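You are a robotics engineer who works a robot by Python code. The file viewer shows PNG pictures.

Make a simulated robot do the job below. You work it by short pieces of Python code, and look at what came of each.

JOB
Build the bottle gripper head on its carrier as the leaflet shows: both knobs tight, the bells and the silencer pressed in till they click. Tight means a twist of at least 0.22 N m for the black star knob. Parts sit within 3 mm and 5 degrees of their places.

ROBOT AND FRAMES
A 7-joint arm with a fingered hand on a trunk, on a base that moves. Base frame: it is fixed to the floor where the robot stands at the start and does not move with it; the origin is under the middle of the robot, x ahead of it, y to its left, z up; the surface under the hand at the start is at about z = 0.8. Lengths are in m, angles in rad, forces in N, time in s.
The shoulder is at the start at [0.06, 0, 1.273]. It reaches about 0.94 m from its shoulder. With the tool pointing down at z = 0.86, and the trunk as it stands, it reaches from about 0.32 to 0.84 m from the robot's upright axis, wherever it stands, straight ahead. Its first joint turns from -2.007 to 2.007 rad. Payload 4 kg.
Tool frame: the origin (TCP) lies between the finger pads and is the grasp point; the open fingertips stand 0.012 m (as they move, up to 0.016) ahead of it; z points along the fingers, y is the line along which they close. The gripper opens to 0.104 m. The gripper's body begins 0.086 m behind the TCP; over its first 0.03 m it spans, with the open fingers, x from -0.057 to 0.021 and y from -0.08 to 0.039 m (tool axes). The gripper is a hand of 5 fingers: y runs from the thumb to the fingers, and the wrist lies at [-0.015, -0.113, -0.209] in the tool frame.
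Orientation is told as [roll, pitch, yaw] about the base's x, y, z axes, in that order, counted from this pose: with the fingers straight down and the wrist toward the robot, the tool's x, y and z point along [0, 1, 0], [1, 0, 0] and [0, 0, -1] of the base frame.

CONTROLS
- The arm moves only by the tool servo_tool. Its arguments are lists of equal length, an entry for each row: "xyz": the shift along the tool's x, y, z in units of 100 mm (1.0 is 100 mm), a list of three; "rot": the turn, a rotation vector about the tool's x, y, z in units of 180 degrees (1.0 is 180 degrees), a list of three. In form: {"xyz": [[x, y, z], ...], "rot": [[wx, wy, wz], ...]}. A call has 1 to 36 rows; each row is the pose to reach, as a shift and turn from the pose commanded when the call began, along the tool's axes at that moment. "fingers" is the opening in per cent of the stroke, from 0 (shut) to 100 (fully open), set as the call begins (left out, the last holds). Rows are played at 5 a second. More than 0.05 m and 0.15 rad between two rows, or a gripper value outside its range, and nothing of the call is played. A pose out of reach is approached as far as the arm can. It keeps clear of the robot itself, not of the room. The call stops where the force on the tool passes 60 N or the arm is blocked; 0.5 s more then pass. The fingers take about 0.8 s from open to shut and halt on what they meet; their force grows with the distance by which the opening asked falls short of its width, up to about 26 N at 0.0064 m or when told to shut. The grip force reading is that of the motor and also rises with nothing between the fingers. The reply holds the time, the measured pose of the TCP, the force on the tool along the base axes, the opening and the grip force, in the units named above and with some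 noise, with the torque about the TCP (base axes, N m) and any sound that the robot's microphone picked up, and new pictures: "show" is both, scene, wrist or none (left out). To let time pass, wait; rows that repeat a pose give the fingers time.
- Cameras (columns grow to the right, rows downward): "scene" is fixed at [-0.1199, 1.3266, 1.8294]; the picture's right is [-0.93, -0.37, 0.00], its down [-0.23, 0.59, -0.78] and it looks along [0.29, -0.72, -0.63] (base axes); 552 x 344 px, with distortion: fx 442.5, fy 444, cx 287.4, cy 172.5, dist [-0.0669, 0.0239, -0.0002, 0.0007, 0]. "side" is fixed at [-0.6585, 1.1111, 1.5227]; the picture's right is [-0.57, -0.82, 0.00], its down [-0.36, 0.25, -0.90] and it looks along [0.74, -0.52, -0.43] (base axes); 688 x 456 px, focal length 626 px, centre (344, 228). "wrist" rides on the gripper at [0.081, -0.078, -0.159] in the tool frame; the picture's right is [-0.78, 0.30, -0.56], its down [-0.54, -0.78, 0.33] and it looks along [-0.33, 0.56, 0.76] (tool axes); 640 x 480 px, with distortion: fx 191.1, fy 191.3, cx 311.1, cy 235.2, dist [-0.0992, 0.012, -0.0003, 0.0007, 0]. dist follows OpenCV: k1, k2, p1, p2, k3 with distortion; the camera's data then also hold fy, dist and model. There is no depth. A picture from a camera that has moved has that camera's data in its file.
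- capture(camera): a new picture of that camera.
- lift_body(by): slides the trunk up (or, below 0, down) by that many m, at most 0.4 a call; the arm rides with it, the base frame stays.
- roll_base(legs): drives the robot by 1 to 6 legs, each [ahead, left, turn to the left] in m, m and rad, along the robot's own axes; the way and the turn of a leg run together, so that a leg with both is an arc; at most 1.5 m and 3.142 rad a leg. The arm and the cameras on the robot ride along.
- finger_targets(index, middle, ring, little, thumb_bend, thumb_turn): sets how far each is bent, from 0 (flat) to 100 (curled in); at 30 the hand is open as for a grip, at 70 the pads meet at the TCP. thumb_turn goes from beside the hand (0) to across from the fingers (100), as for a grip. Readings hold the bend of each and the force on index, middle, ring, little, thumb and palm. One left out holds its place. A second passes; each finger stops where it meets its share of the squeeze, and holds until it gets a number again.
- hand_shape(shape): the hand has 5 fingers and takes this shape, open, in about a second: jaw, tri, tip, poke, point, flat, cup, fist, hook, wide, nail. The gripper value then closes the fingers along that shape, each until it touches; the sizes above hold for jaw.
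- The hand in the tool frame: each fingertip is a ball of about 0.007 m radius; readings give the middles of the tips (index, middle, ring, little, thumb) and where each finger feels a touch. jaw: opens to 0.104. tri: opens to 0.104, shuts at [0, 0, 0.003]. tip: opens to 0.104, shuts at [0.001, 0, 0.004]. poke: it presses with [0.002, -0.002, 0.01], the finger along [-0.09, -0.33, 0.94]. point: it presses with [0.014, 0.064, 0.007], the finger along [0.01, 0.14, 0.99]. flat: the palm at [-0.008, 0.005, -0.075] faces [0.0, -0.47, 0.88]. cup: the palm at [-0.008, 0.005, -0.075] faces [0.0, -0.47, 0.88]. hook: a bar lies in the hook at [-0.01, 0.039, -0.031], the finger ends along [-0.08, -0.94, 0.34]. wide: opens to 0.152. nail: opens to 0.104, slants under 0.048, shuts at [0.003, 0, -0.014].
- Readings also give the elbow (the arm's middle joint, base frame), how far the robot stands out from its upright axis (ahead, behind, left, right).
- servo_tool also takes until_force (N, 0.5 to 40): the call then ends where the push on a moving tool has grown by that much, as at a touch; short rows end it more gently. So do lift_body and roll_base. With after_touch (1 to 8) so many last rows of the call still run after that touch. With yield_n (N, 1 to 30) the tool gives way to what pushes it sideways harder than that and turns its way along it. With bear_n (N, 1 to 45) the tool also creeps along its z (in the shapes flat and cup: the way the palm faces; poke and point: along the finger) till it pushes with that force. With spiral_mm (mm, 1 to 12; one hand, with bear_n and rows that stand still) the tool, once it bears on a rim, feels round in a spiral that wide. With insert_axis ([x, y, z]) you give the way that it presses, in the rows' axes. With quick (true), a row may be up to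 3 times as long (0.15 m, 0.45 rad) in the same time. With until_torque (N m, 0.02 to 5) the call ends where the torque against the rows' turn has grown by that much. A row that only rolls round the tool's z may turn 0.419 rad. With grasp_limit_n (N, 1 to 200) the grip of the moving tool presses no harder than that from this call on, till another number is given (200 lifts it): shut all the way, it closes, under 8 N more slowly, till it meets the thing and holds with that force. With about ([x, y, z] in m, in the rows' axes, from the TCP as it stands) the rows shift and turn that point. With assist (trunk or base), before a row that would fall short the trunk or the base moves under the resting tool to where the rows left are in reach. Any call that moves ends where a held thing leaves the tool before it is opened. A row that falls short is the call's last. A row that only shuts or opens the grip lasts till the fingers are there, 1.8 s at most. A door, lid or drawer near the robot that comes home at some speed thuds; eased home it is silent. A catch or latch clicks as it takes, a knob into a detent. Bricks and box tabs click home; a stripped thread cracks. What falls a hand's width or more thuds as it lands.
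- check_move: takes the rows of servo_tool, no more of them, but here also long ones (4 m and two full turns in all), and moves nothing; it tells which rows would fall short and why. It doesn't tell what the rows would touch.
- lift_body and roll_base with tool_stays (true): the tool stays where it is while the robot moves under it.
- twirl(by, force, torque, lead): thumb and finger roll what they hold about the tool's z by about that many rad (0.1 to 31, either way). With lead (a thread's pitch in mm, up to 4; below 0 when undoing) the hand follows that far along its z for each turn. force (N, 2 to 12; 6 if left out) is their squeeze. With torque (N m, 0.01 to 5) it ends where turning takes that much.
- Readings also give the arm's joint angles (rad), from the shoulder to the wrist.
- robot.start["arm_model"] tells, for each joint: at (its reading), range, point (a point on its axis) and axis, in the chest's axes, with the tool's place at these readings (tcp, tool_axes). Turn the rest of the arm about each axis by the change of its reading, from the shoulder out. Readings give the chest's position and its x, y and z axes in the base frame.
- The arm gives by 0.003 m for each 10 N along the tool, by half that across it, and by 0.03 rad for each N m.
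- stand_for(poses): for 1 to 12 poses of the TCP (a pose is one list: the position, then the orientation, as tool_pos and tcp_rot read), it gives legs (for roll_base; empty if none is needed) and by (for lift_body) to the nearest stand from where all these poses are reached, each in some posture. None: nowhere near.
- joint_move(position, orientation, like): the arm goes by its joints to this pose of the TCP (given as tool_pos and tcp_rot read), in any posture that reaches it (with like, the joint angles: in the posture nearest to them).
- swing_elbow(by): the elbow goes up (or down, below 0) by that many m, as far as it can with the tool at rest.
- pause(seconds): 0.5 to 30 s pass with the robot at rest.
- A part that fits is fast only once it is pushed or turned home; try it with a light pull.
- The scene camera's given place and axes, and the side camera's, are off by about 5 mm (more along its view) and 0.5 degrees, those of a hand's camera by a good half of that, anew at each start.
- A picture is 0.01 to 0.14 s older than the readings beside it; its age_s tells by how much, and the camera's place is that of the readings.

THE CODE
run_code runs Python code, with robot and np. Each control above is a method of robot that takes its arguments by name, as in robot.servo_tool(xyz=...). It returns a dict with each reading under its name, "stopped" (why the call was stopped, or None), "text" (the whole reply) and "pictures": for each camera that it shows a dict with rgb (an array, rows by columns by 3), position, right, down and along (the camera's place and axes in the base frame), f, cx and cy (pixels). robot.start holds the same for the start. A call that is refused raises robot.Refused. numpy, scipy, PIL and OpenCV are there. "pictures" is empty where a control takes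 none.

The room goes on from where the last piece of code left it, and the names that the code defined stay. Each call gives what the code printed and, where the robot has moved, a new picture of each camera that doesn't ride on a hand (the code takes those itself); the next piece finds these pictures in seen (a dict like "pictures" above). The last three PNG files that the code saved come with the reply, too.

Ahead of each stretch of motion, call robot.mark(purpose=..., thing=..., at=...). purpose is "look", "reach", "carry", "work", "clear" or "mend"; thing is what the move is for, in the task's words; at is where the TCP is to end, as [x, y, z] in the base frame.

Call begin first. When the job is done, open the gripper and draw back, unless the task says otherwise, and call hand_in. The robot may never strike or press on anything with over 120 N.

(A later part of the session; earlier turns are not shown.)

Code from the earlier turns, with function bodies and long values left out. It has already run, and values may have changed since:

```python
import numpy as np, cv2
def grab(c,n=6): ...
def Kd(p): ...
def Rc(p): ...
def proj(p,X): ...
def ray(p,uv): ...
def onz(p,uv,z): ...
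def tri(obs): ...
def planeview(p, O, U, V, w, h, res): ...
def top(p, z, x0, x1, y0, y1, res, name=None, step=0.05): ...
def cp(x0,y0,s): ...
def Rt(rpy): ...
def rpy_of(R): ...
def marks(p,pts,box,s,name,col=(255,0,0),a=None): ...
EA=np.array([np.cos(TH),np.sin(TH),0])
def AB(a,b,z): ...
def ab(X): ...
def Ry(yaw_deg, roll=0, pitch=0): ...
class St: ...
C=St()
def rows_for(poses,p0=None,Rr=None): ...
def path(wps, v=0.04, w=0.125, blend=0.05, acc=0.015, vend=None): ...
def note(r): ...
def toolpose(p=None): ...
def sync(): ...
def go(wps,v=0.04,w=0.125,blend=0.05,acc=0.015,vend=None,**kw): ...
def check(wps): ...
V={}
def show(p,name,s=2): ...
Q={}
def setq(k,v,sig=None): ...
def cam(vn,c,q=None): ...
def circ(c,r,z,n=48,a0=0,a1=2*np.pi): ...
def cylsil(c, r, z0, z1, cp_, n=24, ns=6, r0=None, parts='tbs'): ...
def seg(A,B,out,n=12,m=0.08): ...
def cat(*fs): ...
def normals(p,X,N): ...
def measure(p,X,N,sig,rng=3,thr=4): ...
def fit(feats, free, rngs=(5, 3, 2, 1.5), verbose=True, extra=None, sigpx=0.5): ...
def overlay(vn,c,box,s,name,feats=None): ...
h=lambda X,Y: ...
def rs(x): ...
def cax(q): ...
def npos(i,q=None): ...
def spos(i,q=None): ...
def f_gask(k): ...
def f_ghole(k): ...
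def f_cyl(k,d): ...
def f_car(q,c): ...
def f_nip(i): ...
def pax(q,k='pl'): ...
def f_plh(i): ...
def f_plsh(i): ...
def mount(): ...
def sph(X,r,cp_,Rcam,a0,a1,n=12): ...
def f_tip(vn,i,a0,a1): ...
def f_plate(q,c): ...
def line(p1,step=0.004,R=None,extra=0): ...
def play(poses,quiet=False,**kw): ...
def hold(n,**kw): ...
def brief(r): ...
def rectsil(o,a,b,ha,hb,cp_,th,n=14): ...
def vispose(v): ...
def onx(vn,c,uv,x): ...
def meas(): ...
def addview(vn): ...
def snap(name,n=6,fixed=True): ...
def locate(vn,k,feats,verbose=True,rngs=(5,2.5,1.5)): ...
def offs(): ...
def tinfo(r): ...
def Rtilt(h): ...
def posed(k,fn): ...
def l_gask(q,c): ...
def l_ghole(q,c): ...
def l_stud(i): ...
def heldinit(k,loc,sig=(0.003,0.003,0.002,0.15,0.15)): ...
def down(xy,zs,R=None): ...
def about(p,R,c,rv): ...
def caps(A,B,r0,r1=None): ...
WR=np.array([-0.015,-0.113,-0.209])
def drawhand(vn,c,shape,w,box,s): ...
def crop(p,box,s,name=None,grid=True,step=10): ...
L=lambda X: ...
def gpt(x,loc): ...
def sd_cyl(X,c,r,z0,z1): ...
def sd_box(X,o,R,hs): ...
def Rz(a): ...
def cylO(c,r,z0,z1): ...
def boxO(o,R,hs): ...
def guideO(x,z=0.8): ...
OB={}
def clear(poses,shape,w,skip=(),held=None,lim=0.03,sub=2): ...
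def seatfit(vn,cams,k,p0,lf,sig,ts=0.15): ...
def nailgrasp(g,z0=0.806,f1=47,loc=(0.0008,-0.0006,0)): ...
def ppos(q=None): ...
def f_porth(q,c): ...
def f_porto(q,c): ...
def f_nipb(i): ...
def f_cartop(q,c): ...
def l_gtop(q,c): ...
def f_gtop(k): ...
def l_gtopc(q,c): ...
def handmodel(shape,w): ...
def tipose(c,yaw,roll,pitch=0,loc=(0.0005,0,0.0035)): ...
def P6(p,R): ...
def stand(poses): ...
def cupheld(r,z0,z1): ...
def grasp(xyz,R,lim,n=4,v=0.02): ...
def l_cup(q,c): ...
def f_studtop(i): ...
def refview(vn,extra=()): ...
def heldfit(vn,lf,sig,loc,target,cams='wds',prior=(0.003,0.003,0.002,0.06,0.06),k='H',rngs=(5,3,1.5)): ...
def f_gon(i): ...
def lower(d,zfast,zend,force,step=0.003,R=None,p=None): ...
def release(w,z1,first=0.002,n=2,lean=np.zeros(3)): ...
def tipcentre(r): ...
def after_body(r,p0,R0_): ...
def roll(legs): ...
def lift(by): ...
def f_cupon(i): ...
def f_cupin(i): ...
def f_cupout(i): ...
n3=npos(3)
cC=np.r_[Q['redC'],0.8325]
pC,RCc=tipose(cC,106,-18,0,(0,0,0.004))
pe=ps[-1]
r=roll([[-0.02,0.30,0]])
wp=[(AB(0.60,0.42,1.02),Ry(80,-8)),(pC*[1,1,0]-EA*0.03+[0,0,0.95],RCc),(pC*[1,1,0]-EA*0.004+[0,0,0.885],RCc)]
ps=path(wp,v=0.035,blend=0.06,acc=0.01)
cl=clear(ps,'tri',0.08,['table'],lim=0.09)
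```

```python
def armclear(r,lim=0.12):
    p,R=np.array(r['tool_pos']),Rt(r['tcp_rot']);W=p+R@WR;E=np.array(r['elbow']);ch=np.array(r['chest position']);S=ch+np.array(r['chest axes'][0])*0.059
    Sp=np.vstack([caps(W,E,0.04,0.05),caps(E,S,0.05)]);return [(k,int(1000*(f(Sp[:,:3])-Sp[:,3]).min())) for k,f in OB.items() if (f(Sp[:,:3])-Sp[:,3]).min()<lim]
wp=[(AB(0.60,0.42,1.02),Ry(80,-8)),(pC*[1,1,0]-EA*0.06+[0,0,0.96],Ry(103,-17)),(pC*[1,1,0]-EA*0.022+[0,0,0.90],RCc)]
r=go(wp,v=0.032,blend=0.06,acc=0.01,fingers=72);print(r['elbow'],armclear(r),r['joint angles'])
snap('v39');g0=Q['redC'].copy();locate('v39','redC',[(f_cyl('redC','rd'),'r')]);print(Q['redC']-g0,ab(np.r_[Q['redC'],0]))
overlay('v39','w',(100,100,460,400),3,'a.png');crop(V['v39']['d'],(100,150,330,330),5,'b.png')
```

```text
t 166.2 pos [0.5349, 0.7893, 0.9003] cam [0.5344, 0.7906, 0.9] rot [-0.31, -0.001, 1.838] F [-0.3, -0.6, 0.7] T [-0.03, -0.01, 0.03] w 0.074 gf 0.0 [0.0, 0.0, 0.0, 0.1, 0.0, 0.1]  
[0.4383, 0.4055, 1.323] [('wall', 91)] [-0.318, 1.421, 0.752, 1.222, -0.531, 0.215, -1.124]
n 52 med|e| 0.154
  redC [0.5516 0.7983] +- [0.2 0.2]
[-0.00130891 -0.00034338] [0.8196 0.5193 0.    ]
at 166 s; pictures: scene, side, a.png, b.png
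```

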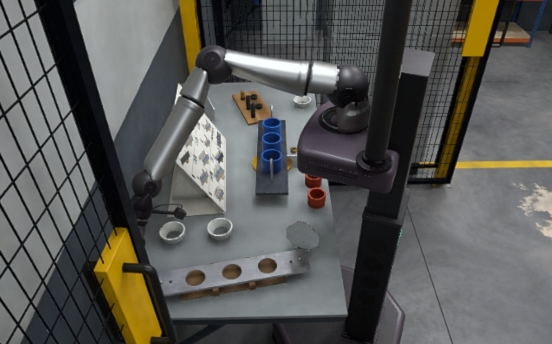

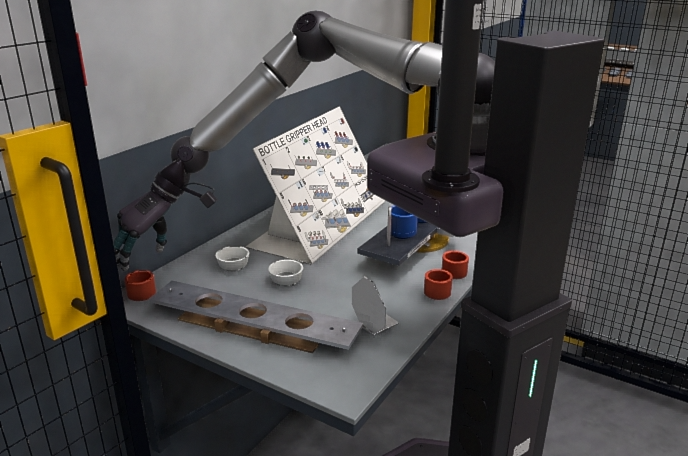

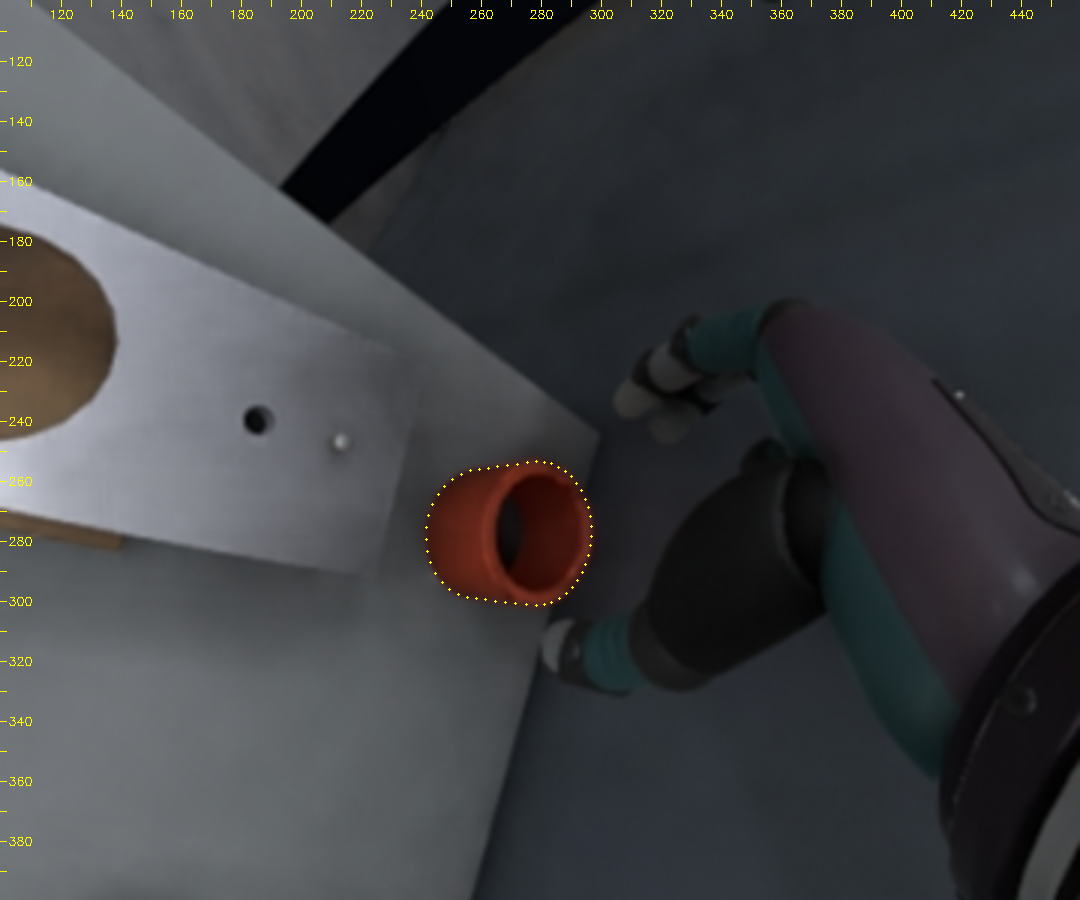

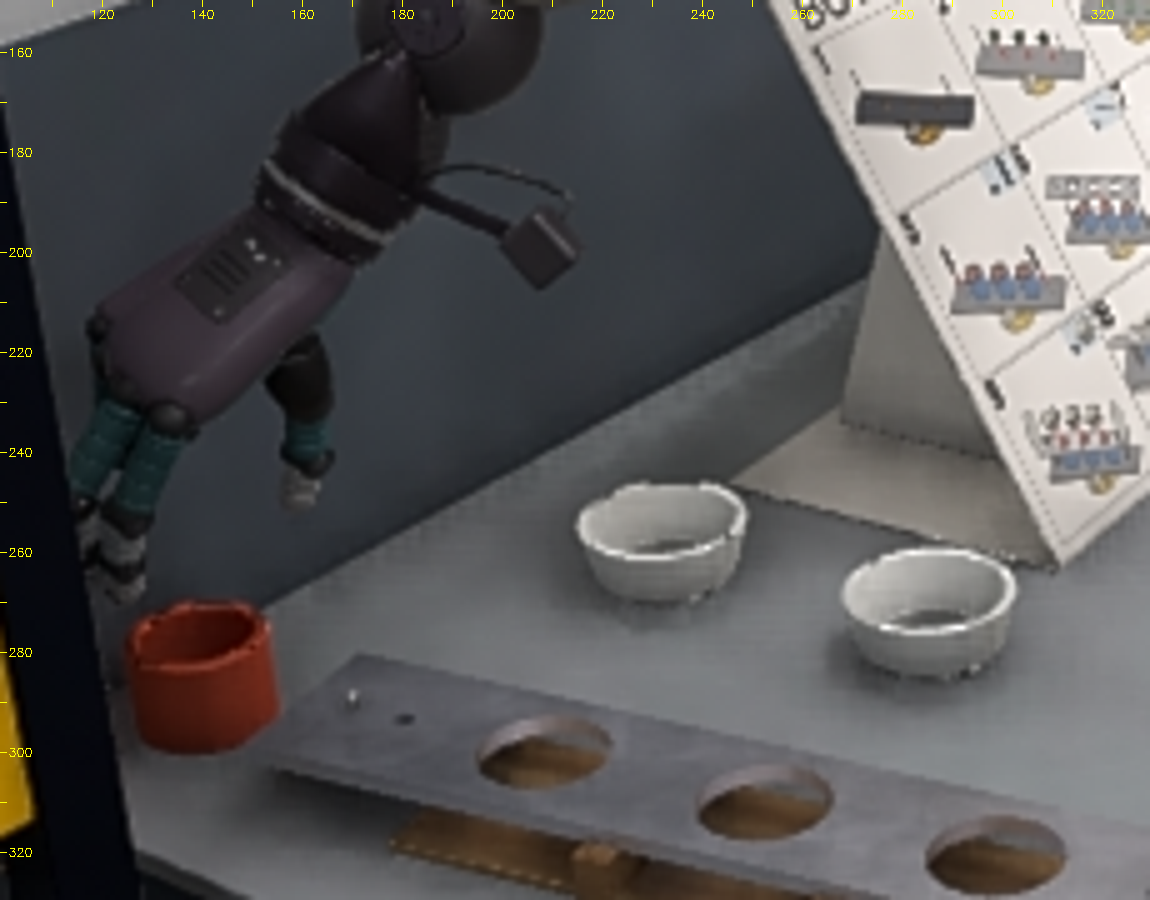

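```python
f=cp(100,100,3);W=cam('v39','w')
print([ab(onz(W,f(*x),0.8)) for x in[(600,435),(520,700),(472,898)]],'floor line',[ab(onz(W,f(*x),0.0)) for x in[(372,248),(440,135)]])
cC=np.r_[Q['redC'],0.8325];pC,RCc=tipose(cC,106,-18,0,(0,0,0.004));t=pC+offs()*[1,1,0]
ps=path([(t+[0,0,0.03],RCc),(t,RCc)],v=0.012,blend=0.015,acc=0.006);print(clear(ps,'tri',0.074,['table']))
r=play(ps,until_force=4)
if not r['stopped']:
    r=hold(4,fingers=0,grasp_limit_n=10);tinfo(r)
snap('v40',n=3);crop(V['v40']['w'],(230,200,380,345),6,'a.png')
```

```text
[array([0.8737, 0.6008, 0.8   ]), array([0.8699, 0.4547, 0.8   ]), array([0.8737, 0.3715, 0.8   ])] floor line [array([0.8783, 1.1332, 0.    ]), array([0.8712, 1.4879, 0.    ])]
[('redC', 6, 'thumb', 5), ('wall', 14, 'little', 5)]
t 169.6 pos [0.5497, 0.7991, 0.8339] cam [0.5485, 0.7994, 0.8357] rot [-0.311, -0.002, 1.846] F [-1.1, 0.3, -0.2] T [-0.01, 0.01, 0.01] w 0.074 gf 0.0 [0.0, 0.0, 0.0, 0.0, 0.1, 0.0]  
t 172.2 pos [0.55, 0.7992, 0.8342] cam [0.5488, 0.7995, 0.836] rot [-0.311, -0.002, 1.846] F [0.5, 0.2, -0.1] T [0.0, -0.03, -0.02] w 0.0524 gf 10.0 [4.9, 4.4, 0.0, 0.0, 9.6, 0.1]  
    ['mean force: [0.06, 0.03, 0.01]', 'touch: [[0.008, 0.0298, 0.0039], [-0.0066, 0.0285, 0.0031], -, -, [-0.0005, -0.0296, 0.0031]]']
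  tip 0 [0.0089, 0.0333, 0.004] touch-centre [-0.9 -3.5 -0.1] 4.9
  tip 1 [-0.0091, 0.0334, 0.0032] touch-centre [ 2.5 -4.9 -0.1] 4.4
  tip 4 [0.0003, -0.035, 0.0026] touch-centre [-0.8  5.4  0.5] 9.6
at 172 s; pictures: scene, side, a.png
```

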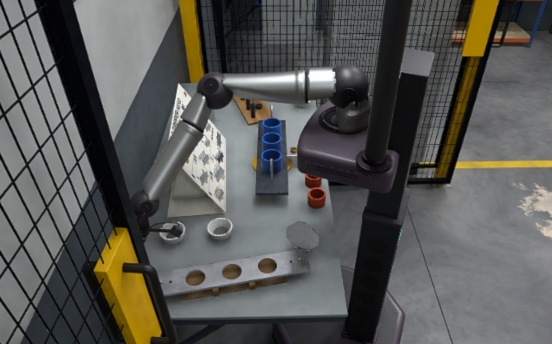

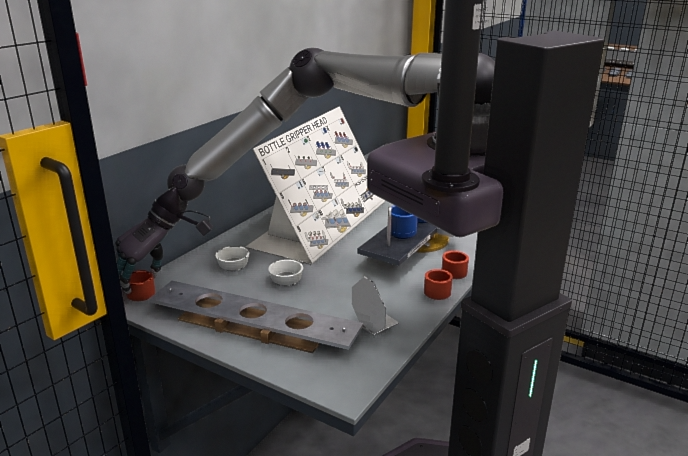

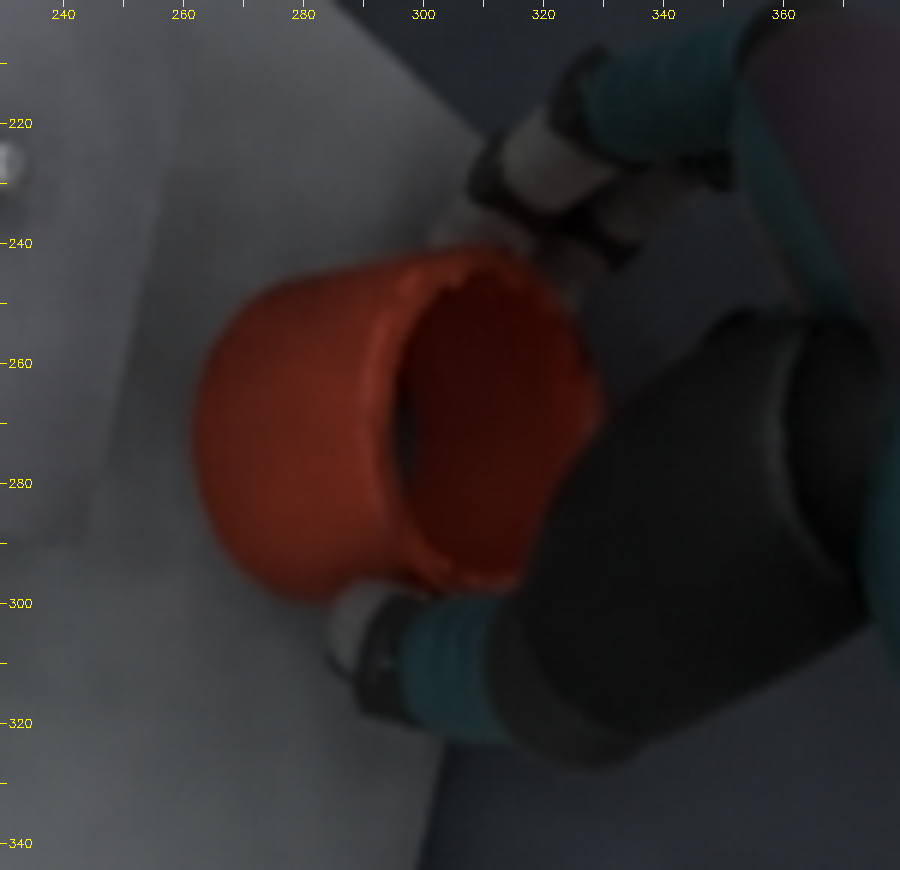

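```python
def l_red(q,c): return cylsil([0,0],q['rd'][0],0,q['rd'][1],c,n=30,ns=8)
pm,Rm=meas();locC=Rm.T@(np.r_[Q['redC'],0.8003]-pm);print(locC)
def heldcyl(loc,R,r,h):
    # spheres in the tool frame for an upright cylinder whose bottom centre is at loc
    S=cupheld(r,0,h);return np.c_[S[:,:3]@R+loc,S[:,3]]
hr=heldcyl(locC,Rm,0.0295,0.042)
n3=npos(3);R3=Ry(5,-18);pt=np.r_[n3[:2],0.926]-R3@locC
robot.mark(purpose='carry',thing='red liner',at=(pt-[0,0,0.028]).tolist())
wp=[(C.p+[0,0,0.05]-EA*0.004,C.R),(AB(0.70,0.48,1.0),Ry(92,-18)),(AB(0.55,0.30,1.045),Ry(62,-18)),(AB(0.50,0.0,1.045),Ry(25,-18)),(pt+[0,0,0.065],R3),(pt,R3)]
ps=path(wp,v=0.035,blend=0.05,acc=0.010);cl=clear(ps,'tri',0.055,['table','redC'],hr,lim=0.07);print(len(ps),cl,check(wp))
if min(x[1] for x in cl)>7:
    r=play(ps);tinfo(r);print(r['elbow'],armclear(r))
snap('v41',n=4);refview('v41',[(f_cupon(2),'b')])
setq('C3',np.r_[n3[:2],0.9171],[0.001,0.001,0.0005])
def f_rimin(k):
    def f(q,c):
        X,N=circ(q[k],q['ci'][0],q[k][2],40);return X,-N
    return f
def f_cupk(k): return lambda q,c: cylsil(q[k],q['bd'][0],q[k][2]-0.0545,q[k][2],c,n=30,ns=8)
fit([('v41','w',f_cupk('C3'),'b')],['C3'],rngs=(3,1.5));print('cup-nipple',(Q['C3'][:2]-n3[:2])*1000)
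f0=list(fit.feats)
for cams in('w','ws'): d=heldfit('v41',l_red,'r',locC,Q['C3'],cams)
overlay('v41','w',(140,160,400,380),4.5,'a.png',f0+fit.feats)
```

```text
[ 0.00901496 -0.00154094  0.03326247]
31 [('cup3', 9, 'held', 30), ('wall', 15, 'little', 0), ('plate', 27, 'held', 1.5), ('stud2', 37, 'held', 29), ('cup2', 40, 'held', 30), ('nip3', 57, 'held', 30)] every row is in reach
fingertips at the last pose, as now bent (base frame): [[0.482, 0.042, 0.951], [0.484, 0.025, 0.957], [0.445, 0.028, 1.027], [0.445, 0.018, 1.036], [0.415, 0.029, 0.955]]
t 179.7 pos [0.4491, 0.0328, 0.9602] cam [0.4497, 0.0317, 0.959] rot [-0.312, 0.002, 0.086] F [-0.1, -0.7, -0.7] T [-0.03, 0.02, -0.01] w 0.0517 gf 9.9 [4.7, 4.2, 0.0, 0.0, 9.0, 0.0]  
    ['touch: [[0.0083, 0.029, 0.0038], [-0.0076, 0.0276, 0.0033], -, -, [0.0003, -0.0301, 0.0032]]']
  tip 0 [0.0089, 0.0333, 0.004] touch-centre [-0.6 -4.3 -0.2] 4.7
  tip 1 [-0.0091, 0.0334, 0.0032] touch-centre [ 1.5 -5.8  0.1] 4.2
  tip 4 [0.0003, -0.035, 0.0026] touch-centre [0.  4.9 0.6] 9.0
[0.301, 0.1231, 1.5069] []
view n [38, 16, 30] vis-meas [-0.1  1.8 -2.1] cmd-vis [ 0.4 -2.6  2.7]
n 43 med|e| 0.134
  C3 [0.4479 0.03   0.9173] +- [0.2 0.2 0.4]
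cup-nipple [-0.32297788  0.12655489]
w off [0.7 3.4 8. ] tilt [-1.8 -1. ] in tool [ 9.1 -0.6 31.2] n [45] res 0.15
ws off [1.  3.  7.6] tilt [-2.4 -1.3] in tool [ 8.8 -0.3 31.7] n [45, 58] res 0.16
at 180 s; pictures: scene, side, a.png
```

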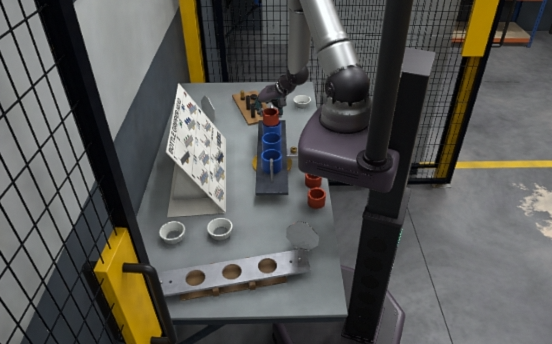

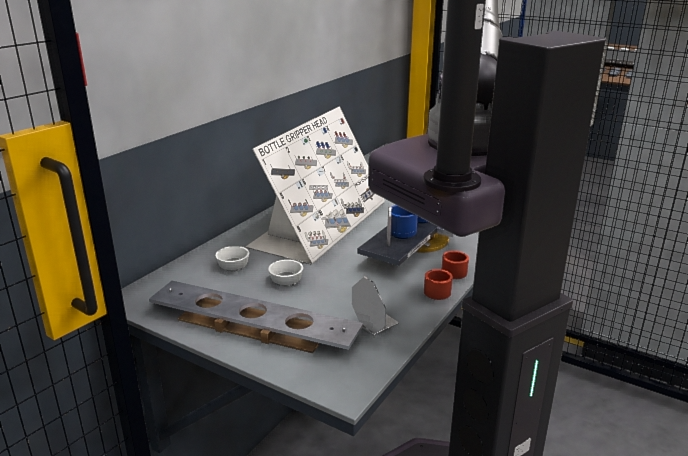

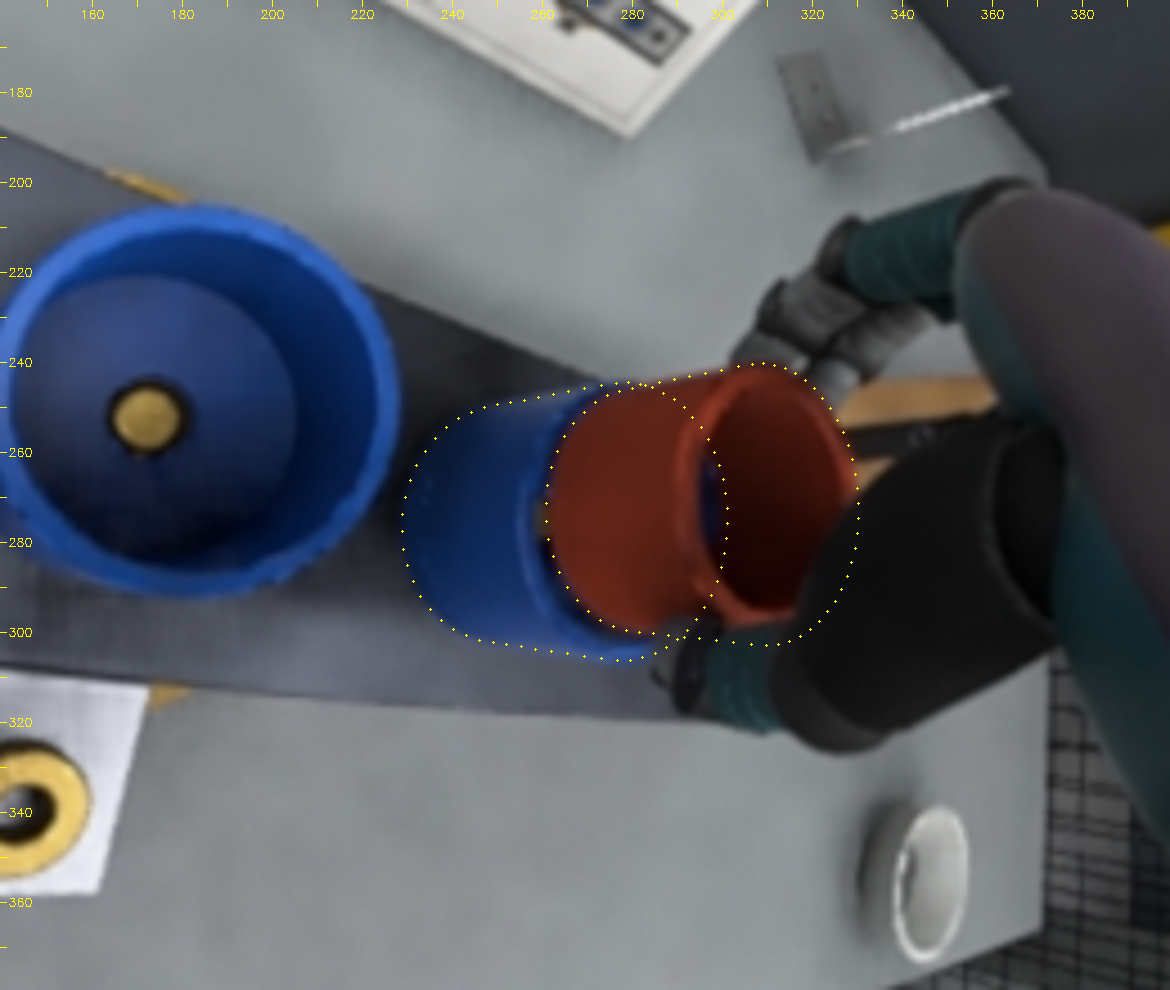

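```python
z0=C.p[2]
p1,R1=about(C.p,C.R,Q['H'][:3],-0.5*np.r_[Q['H'][3:5],0])
r=lower([0.0010,0.0027],z0-0.004,z0-0.034,5,step=0.0025,R=R1,p=p1);tinfo(r);print('sank',z0-C.p[2])
snap('v42',n=4);crop(V['v42']['w'],(220,210,360,330),8,'a.png');crop(V['v42']['s'],(245,85,305,145),14,'b.png')
```

```text
t 182.9 pos [0.4507, 0.0285, 0.9303] cam [0.4494, 0.029, 0.9306] rot [-0.286, 0.003, 0.085] F [0.8, 0.7, 1.1] T [0.02, -0.08, -0.01] w 0.0517 gf 10.2 [7.1, 4.3, 0.0, 0.1, 9.4, 0.0] STOP: stopped in row 13: the force on the tool changed by as much as was asked; the commanded pose now lies on the row's line, as far along as the tool got
    ['touch: [[0.0085, 0.0305, 0.0049], [-0.0071, 0.028, 0.0037], -, -, [0.0001, -0.031, 0.0025]]']
  tip 0 [0.0089, 0.0333, 0.004] touch-centre [-0.4 -2.8  0.9] 7.1
  tip 1 [-0.0089, 0.0327, 0.0043] touch-centre [ 1.8 -4.7 -0.6] 4.3
  tip 4 [0.0003, -0.035, 0.0026] touch-centre [-0.2  4.  -0.1] 9.4
sank 0.02999999999999947
at 183 s; pictures: scene, side, a.png, b.png
```

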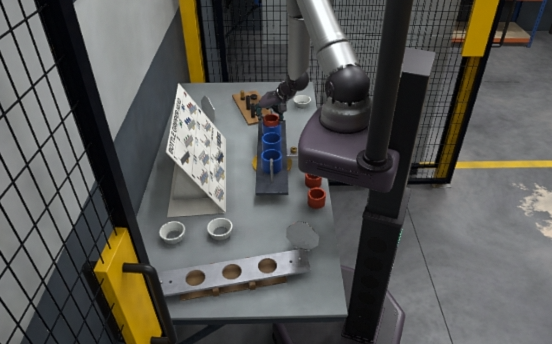

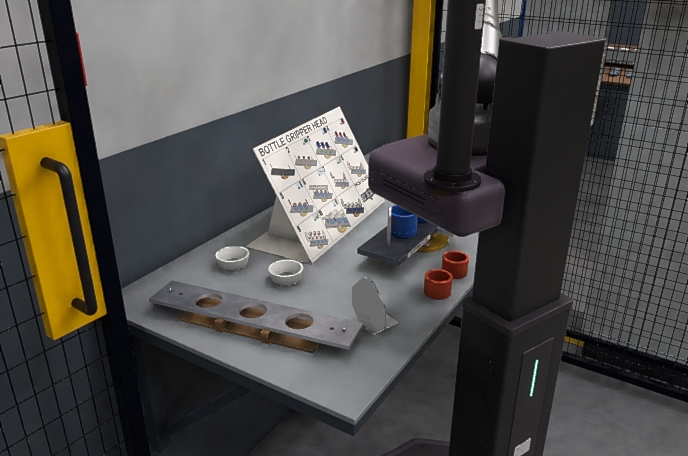

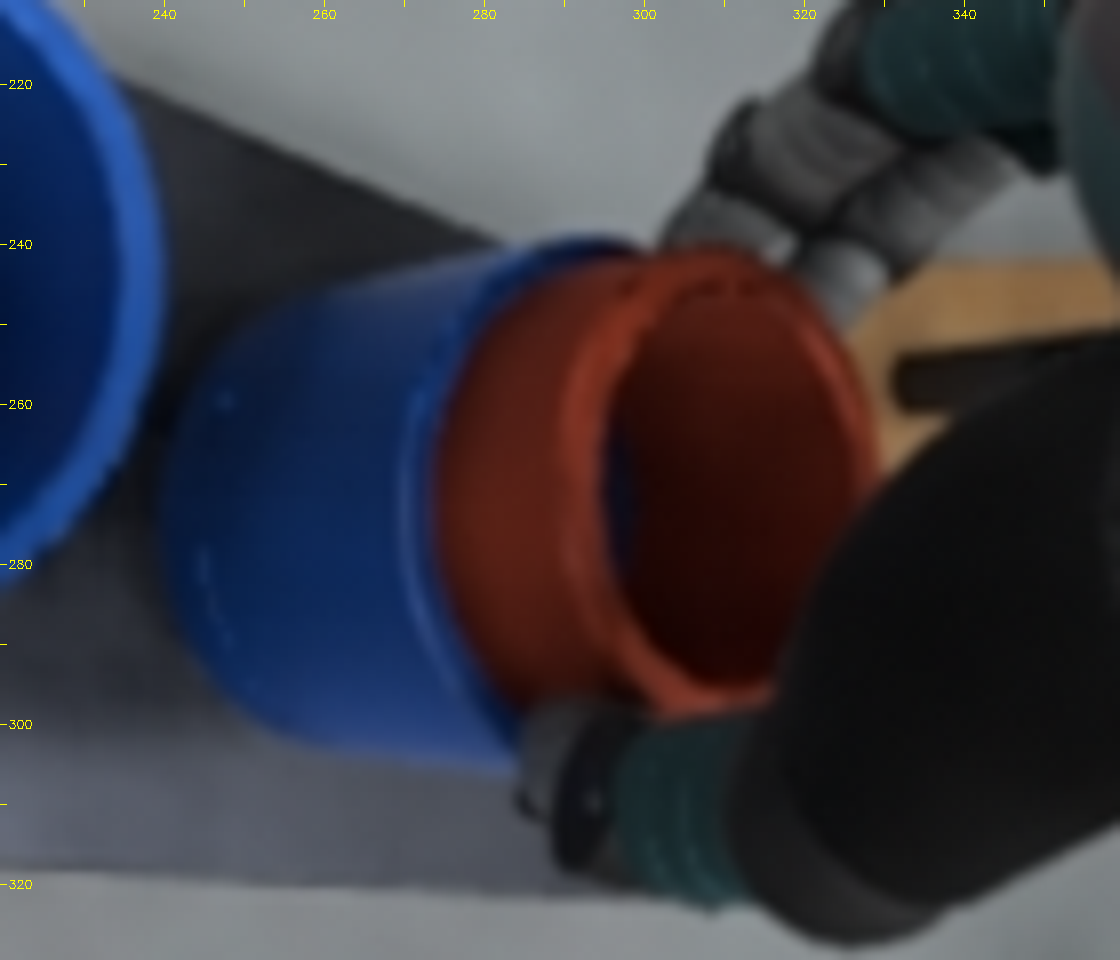

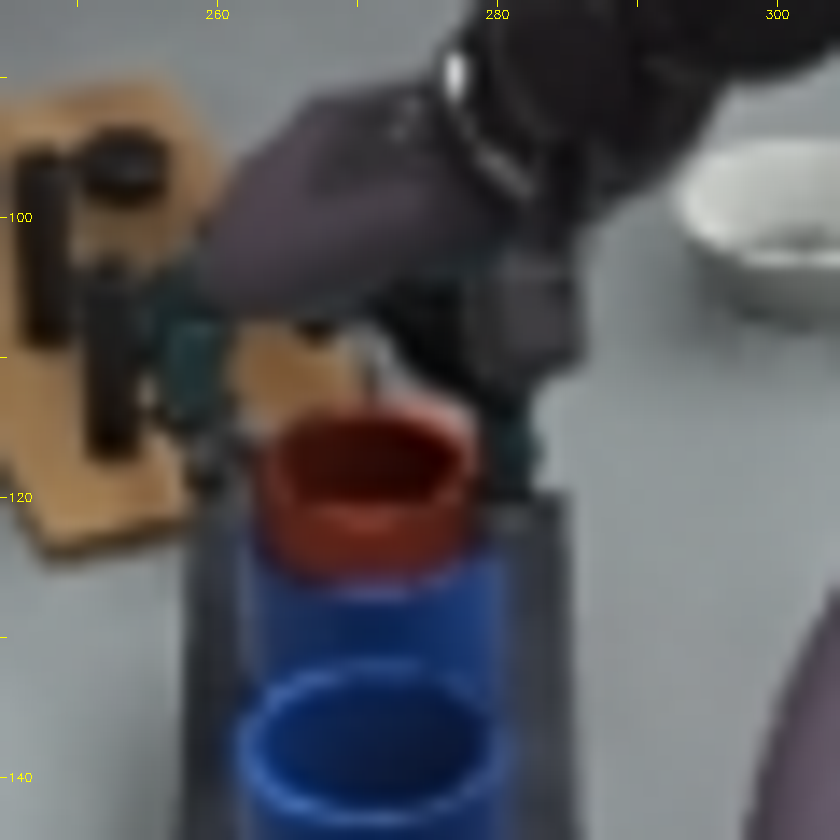

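```python
robot.mark(purpose='clear',thing='red liner',at=(C.p+[0,0,0.03]).tolist())
r=play([(C.p+[0,0,dz],C.R) for dz in(0.001,0.002,0.003)],fingers=72)
snap('v43',n=4);crop(V['v43']['w'],(220,210,360,330),8,'a.png');crop(V['v43']['s'],(245,85,305,145),14,'b.png')
```

```text
t 184.0 pos [0.4488, 0.0289, 0.9338] cam [0.447, 0.0287, 0.934] rot [-0.286, 0.015, 0.086] F [0.4, -0.2, 0.5] T [0.01, -0.02, 0.02] w 0.0764 gf 0.1 [0.1, 0.0, 0.1, 0.0, 0.0, 0.0]
at 184 s; pictures: scene, side, a.png, b.png
```

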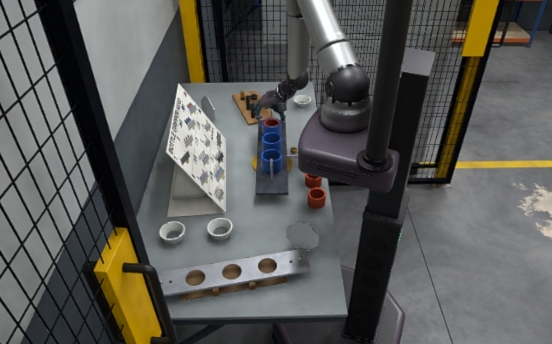

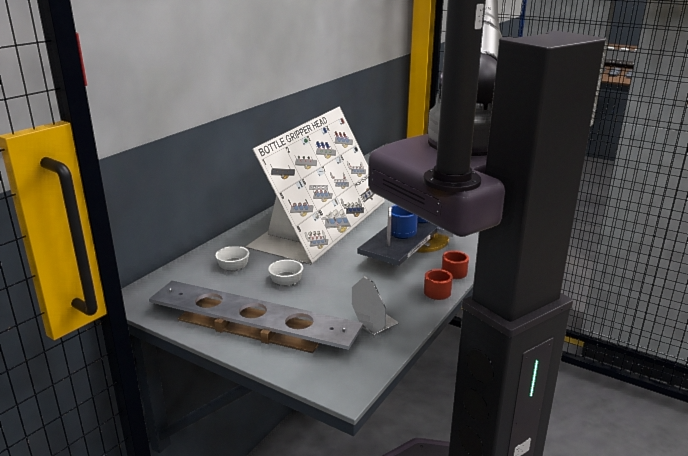

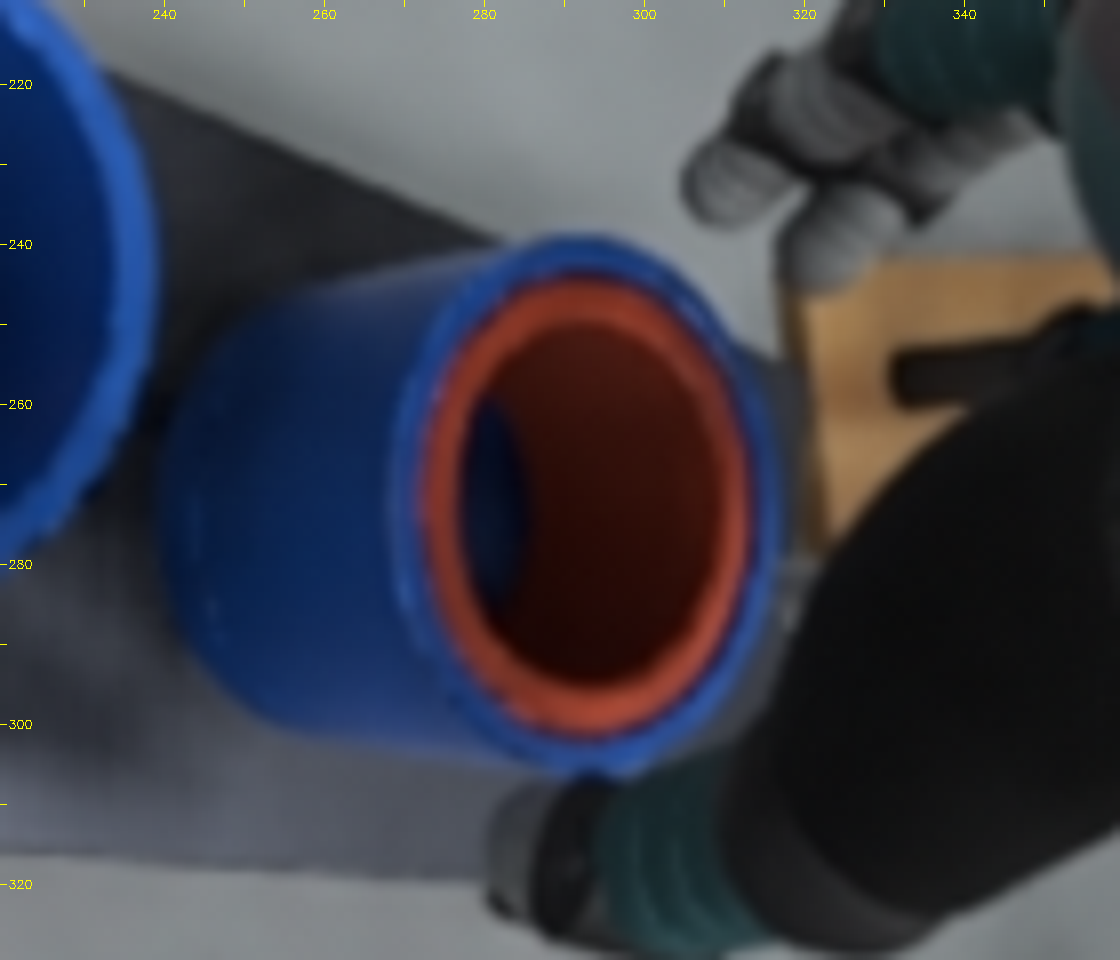

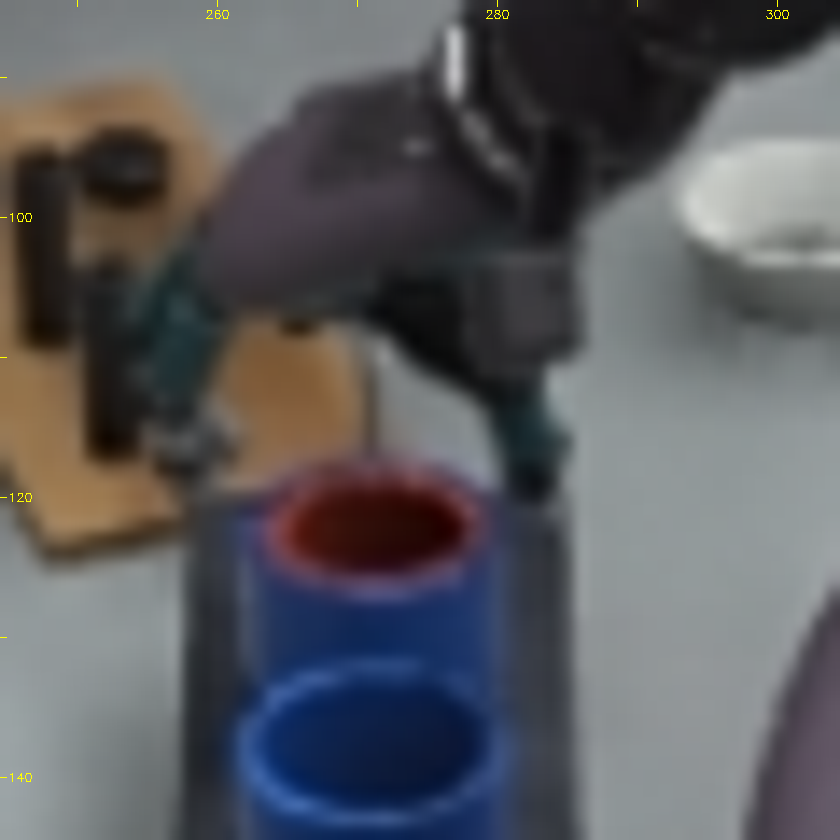

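```python
OB.pop('redC')
g=Q['redA'];robot.mark(purpose='reach',thing='red liner',at=[g[0],g[1],0.838])
wp=[(C.p+[0,0,0.03],C.R),(AB(0.43,-0.10,1.0),Ry(12,-6))]
ps=path(wp,v=0.03,blend=0.02,acc=0.012);print(clear(ps,'tri',0.076,['table']));r=play(ps)
cur=np.array(r['chest position']);hd=r['robot x, y, heading'][2]
def rollto(x,y,stay=False):
    r=C.last;cur=np.array(r['chest position']);ax=np.array(r['chest axes'][0]);hd=np.arctan2(ax[1],ax[0]);d=Rz(-hd)@np.array([x-cur[0],y-cur[1],0])
    p0,R0_=meas();r=robot.roll_base(legs=[[float(d[0]),float(d[1]),0.0]],**({'tool_stays':True} if stay else {}));after_body(r,p0,R0_);return r
r=rollto(-0.07,-0.03,True);print(r['elbow'],r['joint angles'])
wp=[(AB(0.34,0.02,0.995),Ry(32)),(np.r_[g,0.94],Ry(38)),(np.r_[g,0.875],Ry(38))]
ps=path(wp,v=0.03,blend=0.04,acc=0.01);cl=clear(ps,'tri',0.076,['table'],lim=0.05);print(len(ps),cl,check(wp+[(np.r_[g,0.838],Ry(38))]))
```

```text
[('cup3', 16, 'index', 0)]
t 185.7 pos [0.4356, 0.0759, 1.0015] cam [0.4366, 0.0764, 1.002] rot [-0.099, 0.002, 0.203] F [0.0, -0.6, 0.9] T [-0.03, -0.02, 0.03] w 0.0764 gf 0.1 [0.0, 0.0, 0.0, 0.0, 0.0, 0.0]  
t 193.0 pos [0.4357, 0.0876, 1.0022] cam [0.4348, 0.0877, 1.0035] rot [-0.101, 0.002, 0.207] F [0.0, 0.4, -0.2] T [-0.03, 0.0, 0.0] w 0.0764 gf 0.1 [0.1, 0.0, 0.0, 0.0, 0.0, 0.0]  
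[-0.0707, -0.0209, 0.004] [-0.0693, -0.0197, 1.2715]
[0.1996, 0.054, 1.5396] [-0.337, 0.696, -0.087, 2.093, 0.26, -0.297, -0.222]
13 [('redA', 26, 'index', 12), ('carrier', 35, 'middle', 12), ('cup1', 45, 'middle', 12)] every row is in reach
fingertips at the last pose, as now bent (base frame): [[0.261, 0.208, 0.836], [0.271, 0.193, 0.836], [0.241, 0.149, 0.896], [0.247, 0.139, 0.902], [0.194, 0.145, 0.837]]
at 193 s; pictures: scene, side
```

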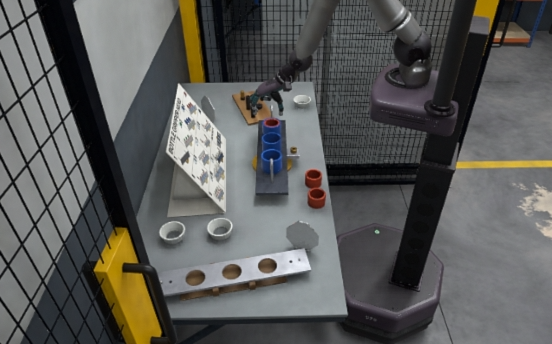

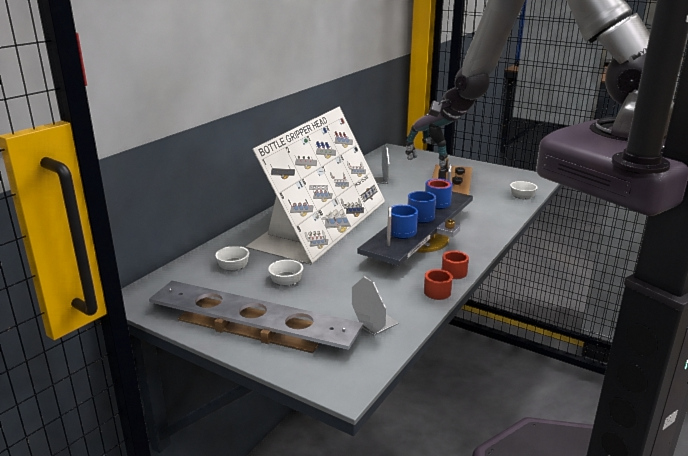

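```python
r=play(ps);print(r['elbow'],r['joint angles'])
snap('v44',n=4);g0=Q['redA'].copy();locate('v44','redA',[(f_cyl('redA','rd'),'r')]);print(Q['redA']-g0)
overlay('v44','w',(100,130,400,400),3,'a.png')
if np.linalg.norm(Q['redA']-g0)<0.005 and not r['stopped']:
    r=grasp(np.r_[Q['redA'],0.8375],Ry(38),10)
    pm,Rm=meas();locA=Rm.T@(np.r_[Q['redA'],0.8003]-pm);print(locA,tipcentre(r))
```

```text
t 196.8 pos [0.2312, 0.1739, 0.876] cam [0.2304, 0.1737, 0.8769] rot [0.0, -0.004, 0.659] F [-0.7, -0.3, 0.5] T [0.02, 0.0, 0.01] w 0.0764 gf 0.2 [0.0, 0.0, 0.0, 0.0, 0.0, 0.0]  
[0.2864, 0.1078, 1.409] [-0.396, 1.171, 0.162, 2.351, 0.005, -1.012, -0.244]
n 52 med|e| 0.203
  redA [0.2289 0.1722] +- [0.2 0.1]
[-0.00050788 -0.00012235]
t 200.0 pos [0.2292, 0.1719, 0.8404] cam [0.2293, 0.1711, 0.8409] rot [0.0, -0.002, 0.657] F [0.2, 0.0, 0.8] T [0.03, -0.02, -0.04] w 0.0513 gf 9.6 [4.5, 5.1, 0.0, 0.1, 9.7, 0.0]  
    ['mean force: [0.1, 0.01, 0.03]', 'touch: [[0.0079, 0.0281, 0.0027], [-0.0074, 0.027, 0.0038], -, -, [0.0005, -0.031, 0.0025]]']
  tip 0 [0.0089, 0.033, 0.0038] touch-centre [-1.  -4.9 -1.1] 4.5
  tip 1 [-0.0092, 0.0307, 0.0038] touch-centre [ 1.8 -3.7  0. ] 5.1
  tip 4 [-0.0007, -0.0367, 0.0036] touch-centre [ 1.2  5.7 -1.1] 9.7
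[ 6.43047459e-04 -1.32807774e-05  4.02585323e-02] [-0.0015   -0.001825  0.      ]
at 200 s; pictures: scene, side, a.png
```

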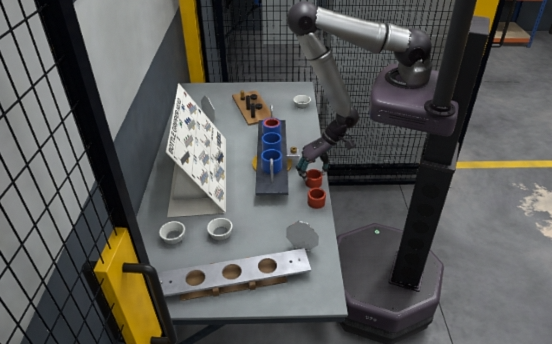

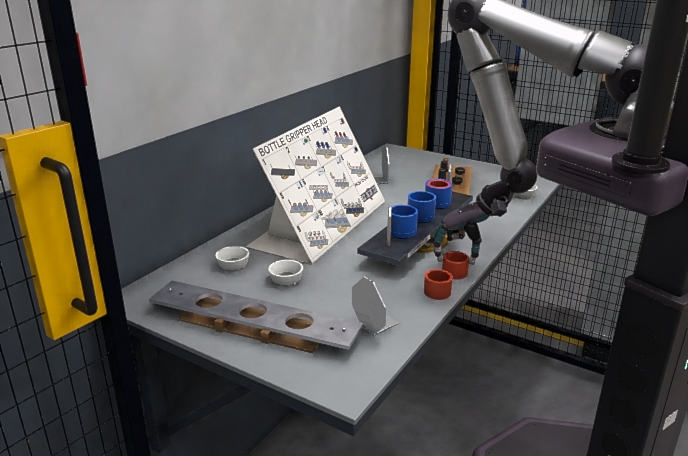

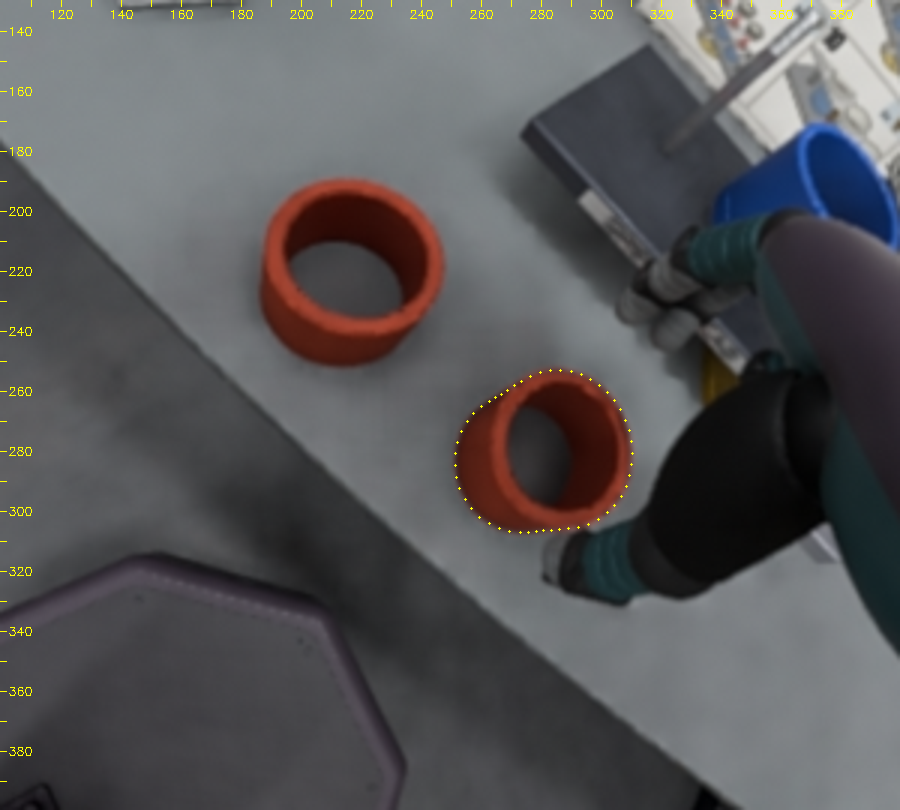

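```python
locA[:2]=tipcentre(r)[:2]*0.7+locA[:2]*0.3
hr=heldcyl(locA,Rm,0.0295,0.042)
n2=npos(2);R3=Ry(23);pt=np.r_[n2[:2],0.927]-R3@locA
robot.mark(purpose='carry',thing='red liner',at=(pt-[0,0,0.036]).tolist())
wp=[(C.p+[0,0,0.07],C.R),(AB(0.31,0.04,1.0),Ry(33)),(pt+[0,0,0.035],R3),(pt,R3)]
ps=path(wp,v=0.03,blend=0.04,acc=0.010);cl=clear(ps,'tri',0.055,['table','redA'],hr,lim=0.05);print(len(ps),cl,check(wp))
if min(x[1] for x in cl)>7:
    r=play(ps);tinfo(r)
def linerfit(vn,i,loc,other):
    snap(vn,n=4);refview(vn,other);k='C%d'%i;n=npos(i)
    setq(k,np.r_[n[:2],0.9171],[0.001,0.001,0.0005])
    fit([(vn,'w',f_cupk(k),'b')],[k],rngs=(3,1.5),verbose=False);print('cup-nipple',((Q[k][:2]-n[:2])*1000).round(1),len(fit.out[0]))
    f0=list(fit.feats)
    for cams in('w','wds'): d=heldfit(vn,l_red,'r',loc,Q[k],cams,prior=(0.003,0.003,0.001,0.04,0.04))
    overlay(vn,'w',(140,160,400,380),4,'a.png',f0+fit.feats);return d
d=linerfit('v45',2,locA,[(f_cupon(1),'b')])
```

```text
14 [('cup2', 10, 'held', 13), ('carrier', 34, 'middle', 0), ('cup3', 40, 'held', 13), ('cup1', 40, 'held', 13), ('redB', 44, 'held', 0)] every row is in reach
fingertips at the last pose, as now bent (base frame): [[0.438, 0.145, 0.965], [0.443, 0.128, 0.965], [0.415, 0.098, 1.032], [0.417, 0.087, 1.037], [0.378, 0.11, 0.966]]
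t 203.3 pos [0.4119, 0.1249, 0.9688] cam [0.411, 0.1236, 0.9677] rot [0.004, -0.001, 0.399] F [-0.1, -0.8, -0.2] T [0.0, 0.02, 0.02] w 0.0509 gf 10.4 [4.6, 4.9, 0.1, 0.0, 9.6, 0.1]  
    ['touch: [[0.0079, 0.0282, 0.0048], [-0.0072, 0.028, 0.0043], -, -, [0.0004, -0.0307, 0.0026]]']
  tip 0 [0.0089, 0.033, 0.0038] touch-centre [-1.  -4.8  1. ] 4.6
  tip 1 [-0.0092, 0.0307, 0.0038] touch-centre [ 2.  -2.7  0.5] 4.9
  tip 4 [-0.0007, -0.0367, 0.0036] touch-centre [ 1.1  6.  -1. ] 9.6
view n [52, 16, 36] vis-meas [ 0.3  0.4 -0.6] cmd-vis [-2.2 -0.5 -0.6]
cup-nipple [ 0.4 -0.4] 40
w off [-0.1  3.3 11.3] tilt [0.5 1.9] in tool [ 1.9 -2.1 39.4] n [48] res 0.17
wds off [ 0.8  3.  10.5] tilt [-1.5 -0.5] in tool [ 1.3 -1.5 40.2] n [52, 62, 47] res 0.28
at 203 s; pictures: scene, side, a.png
```

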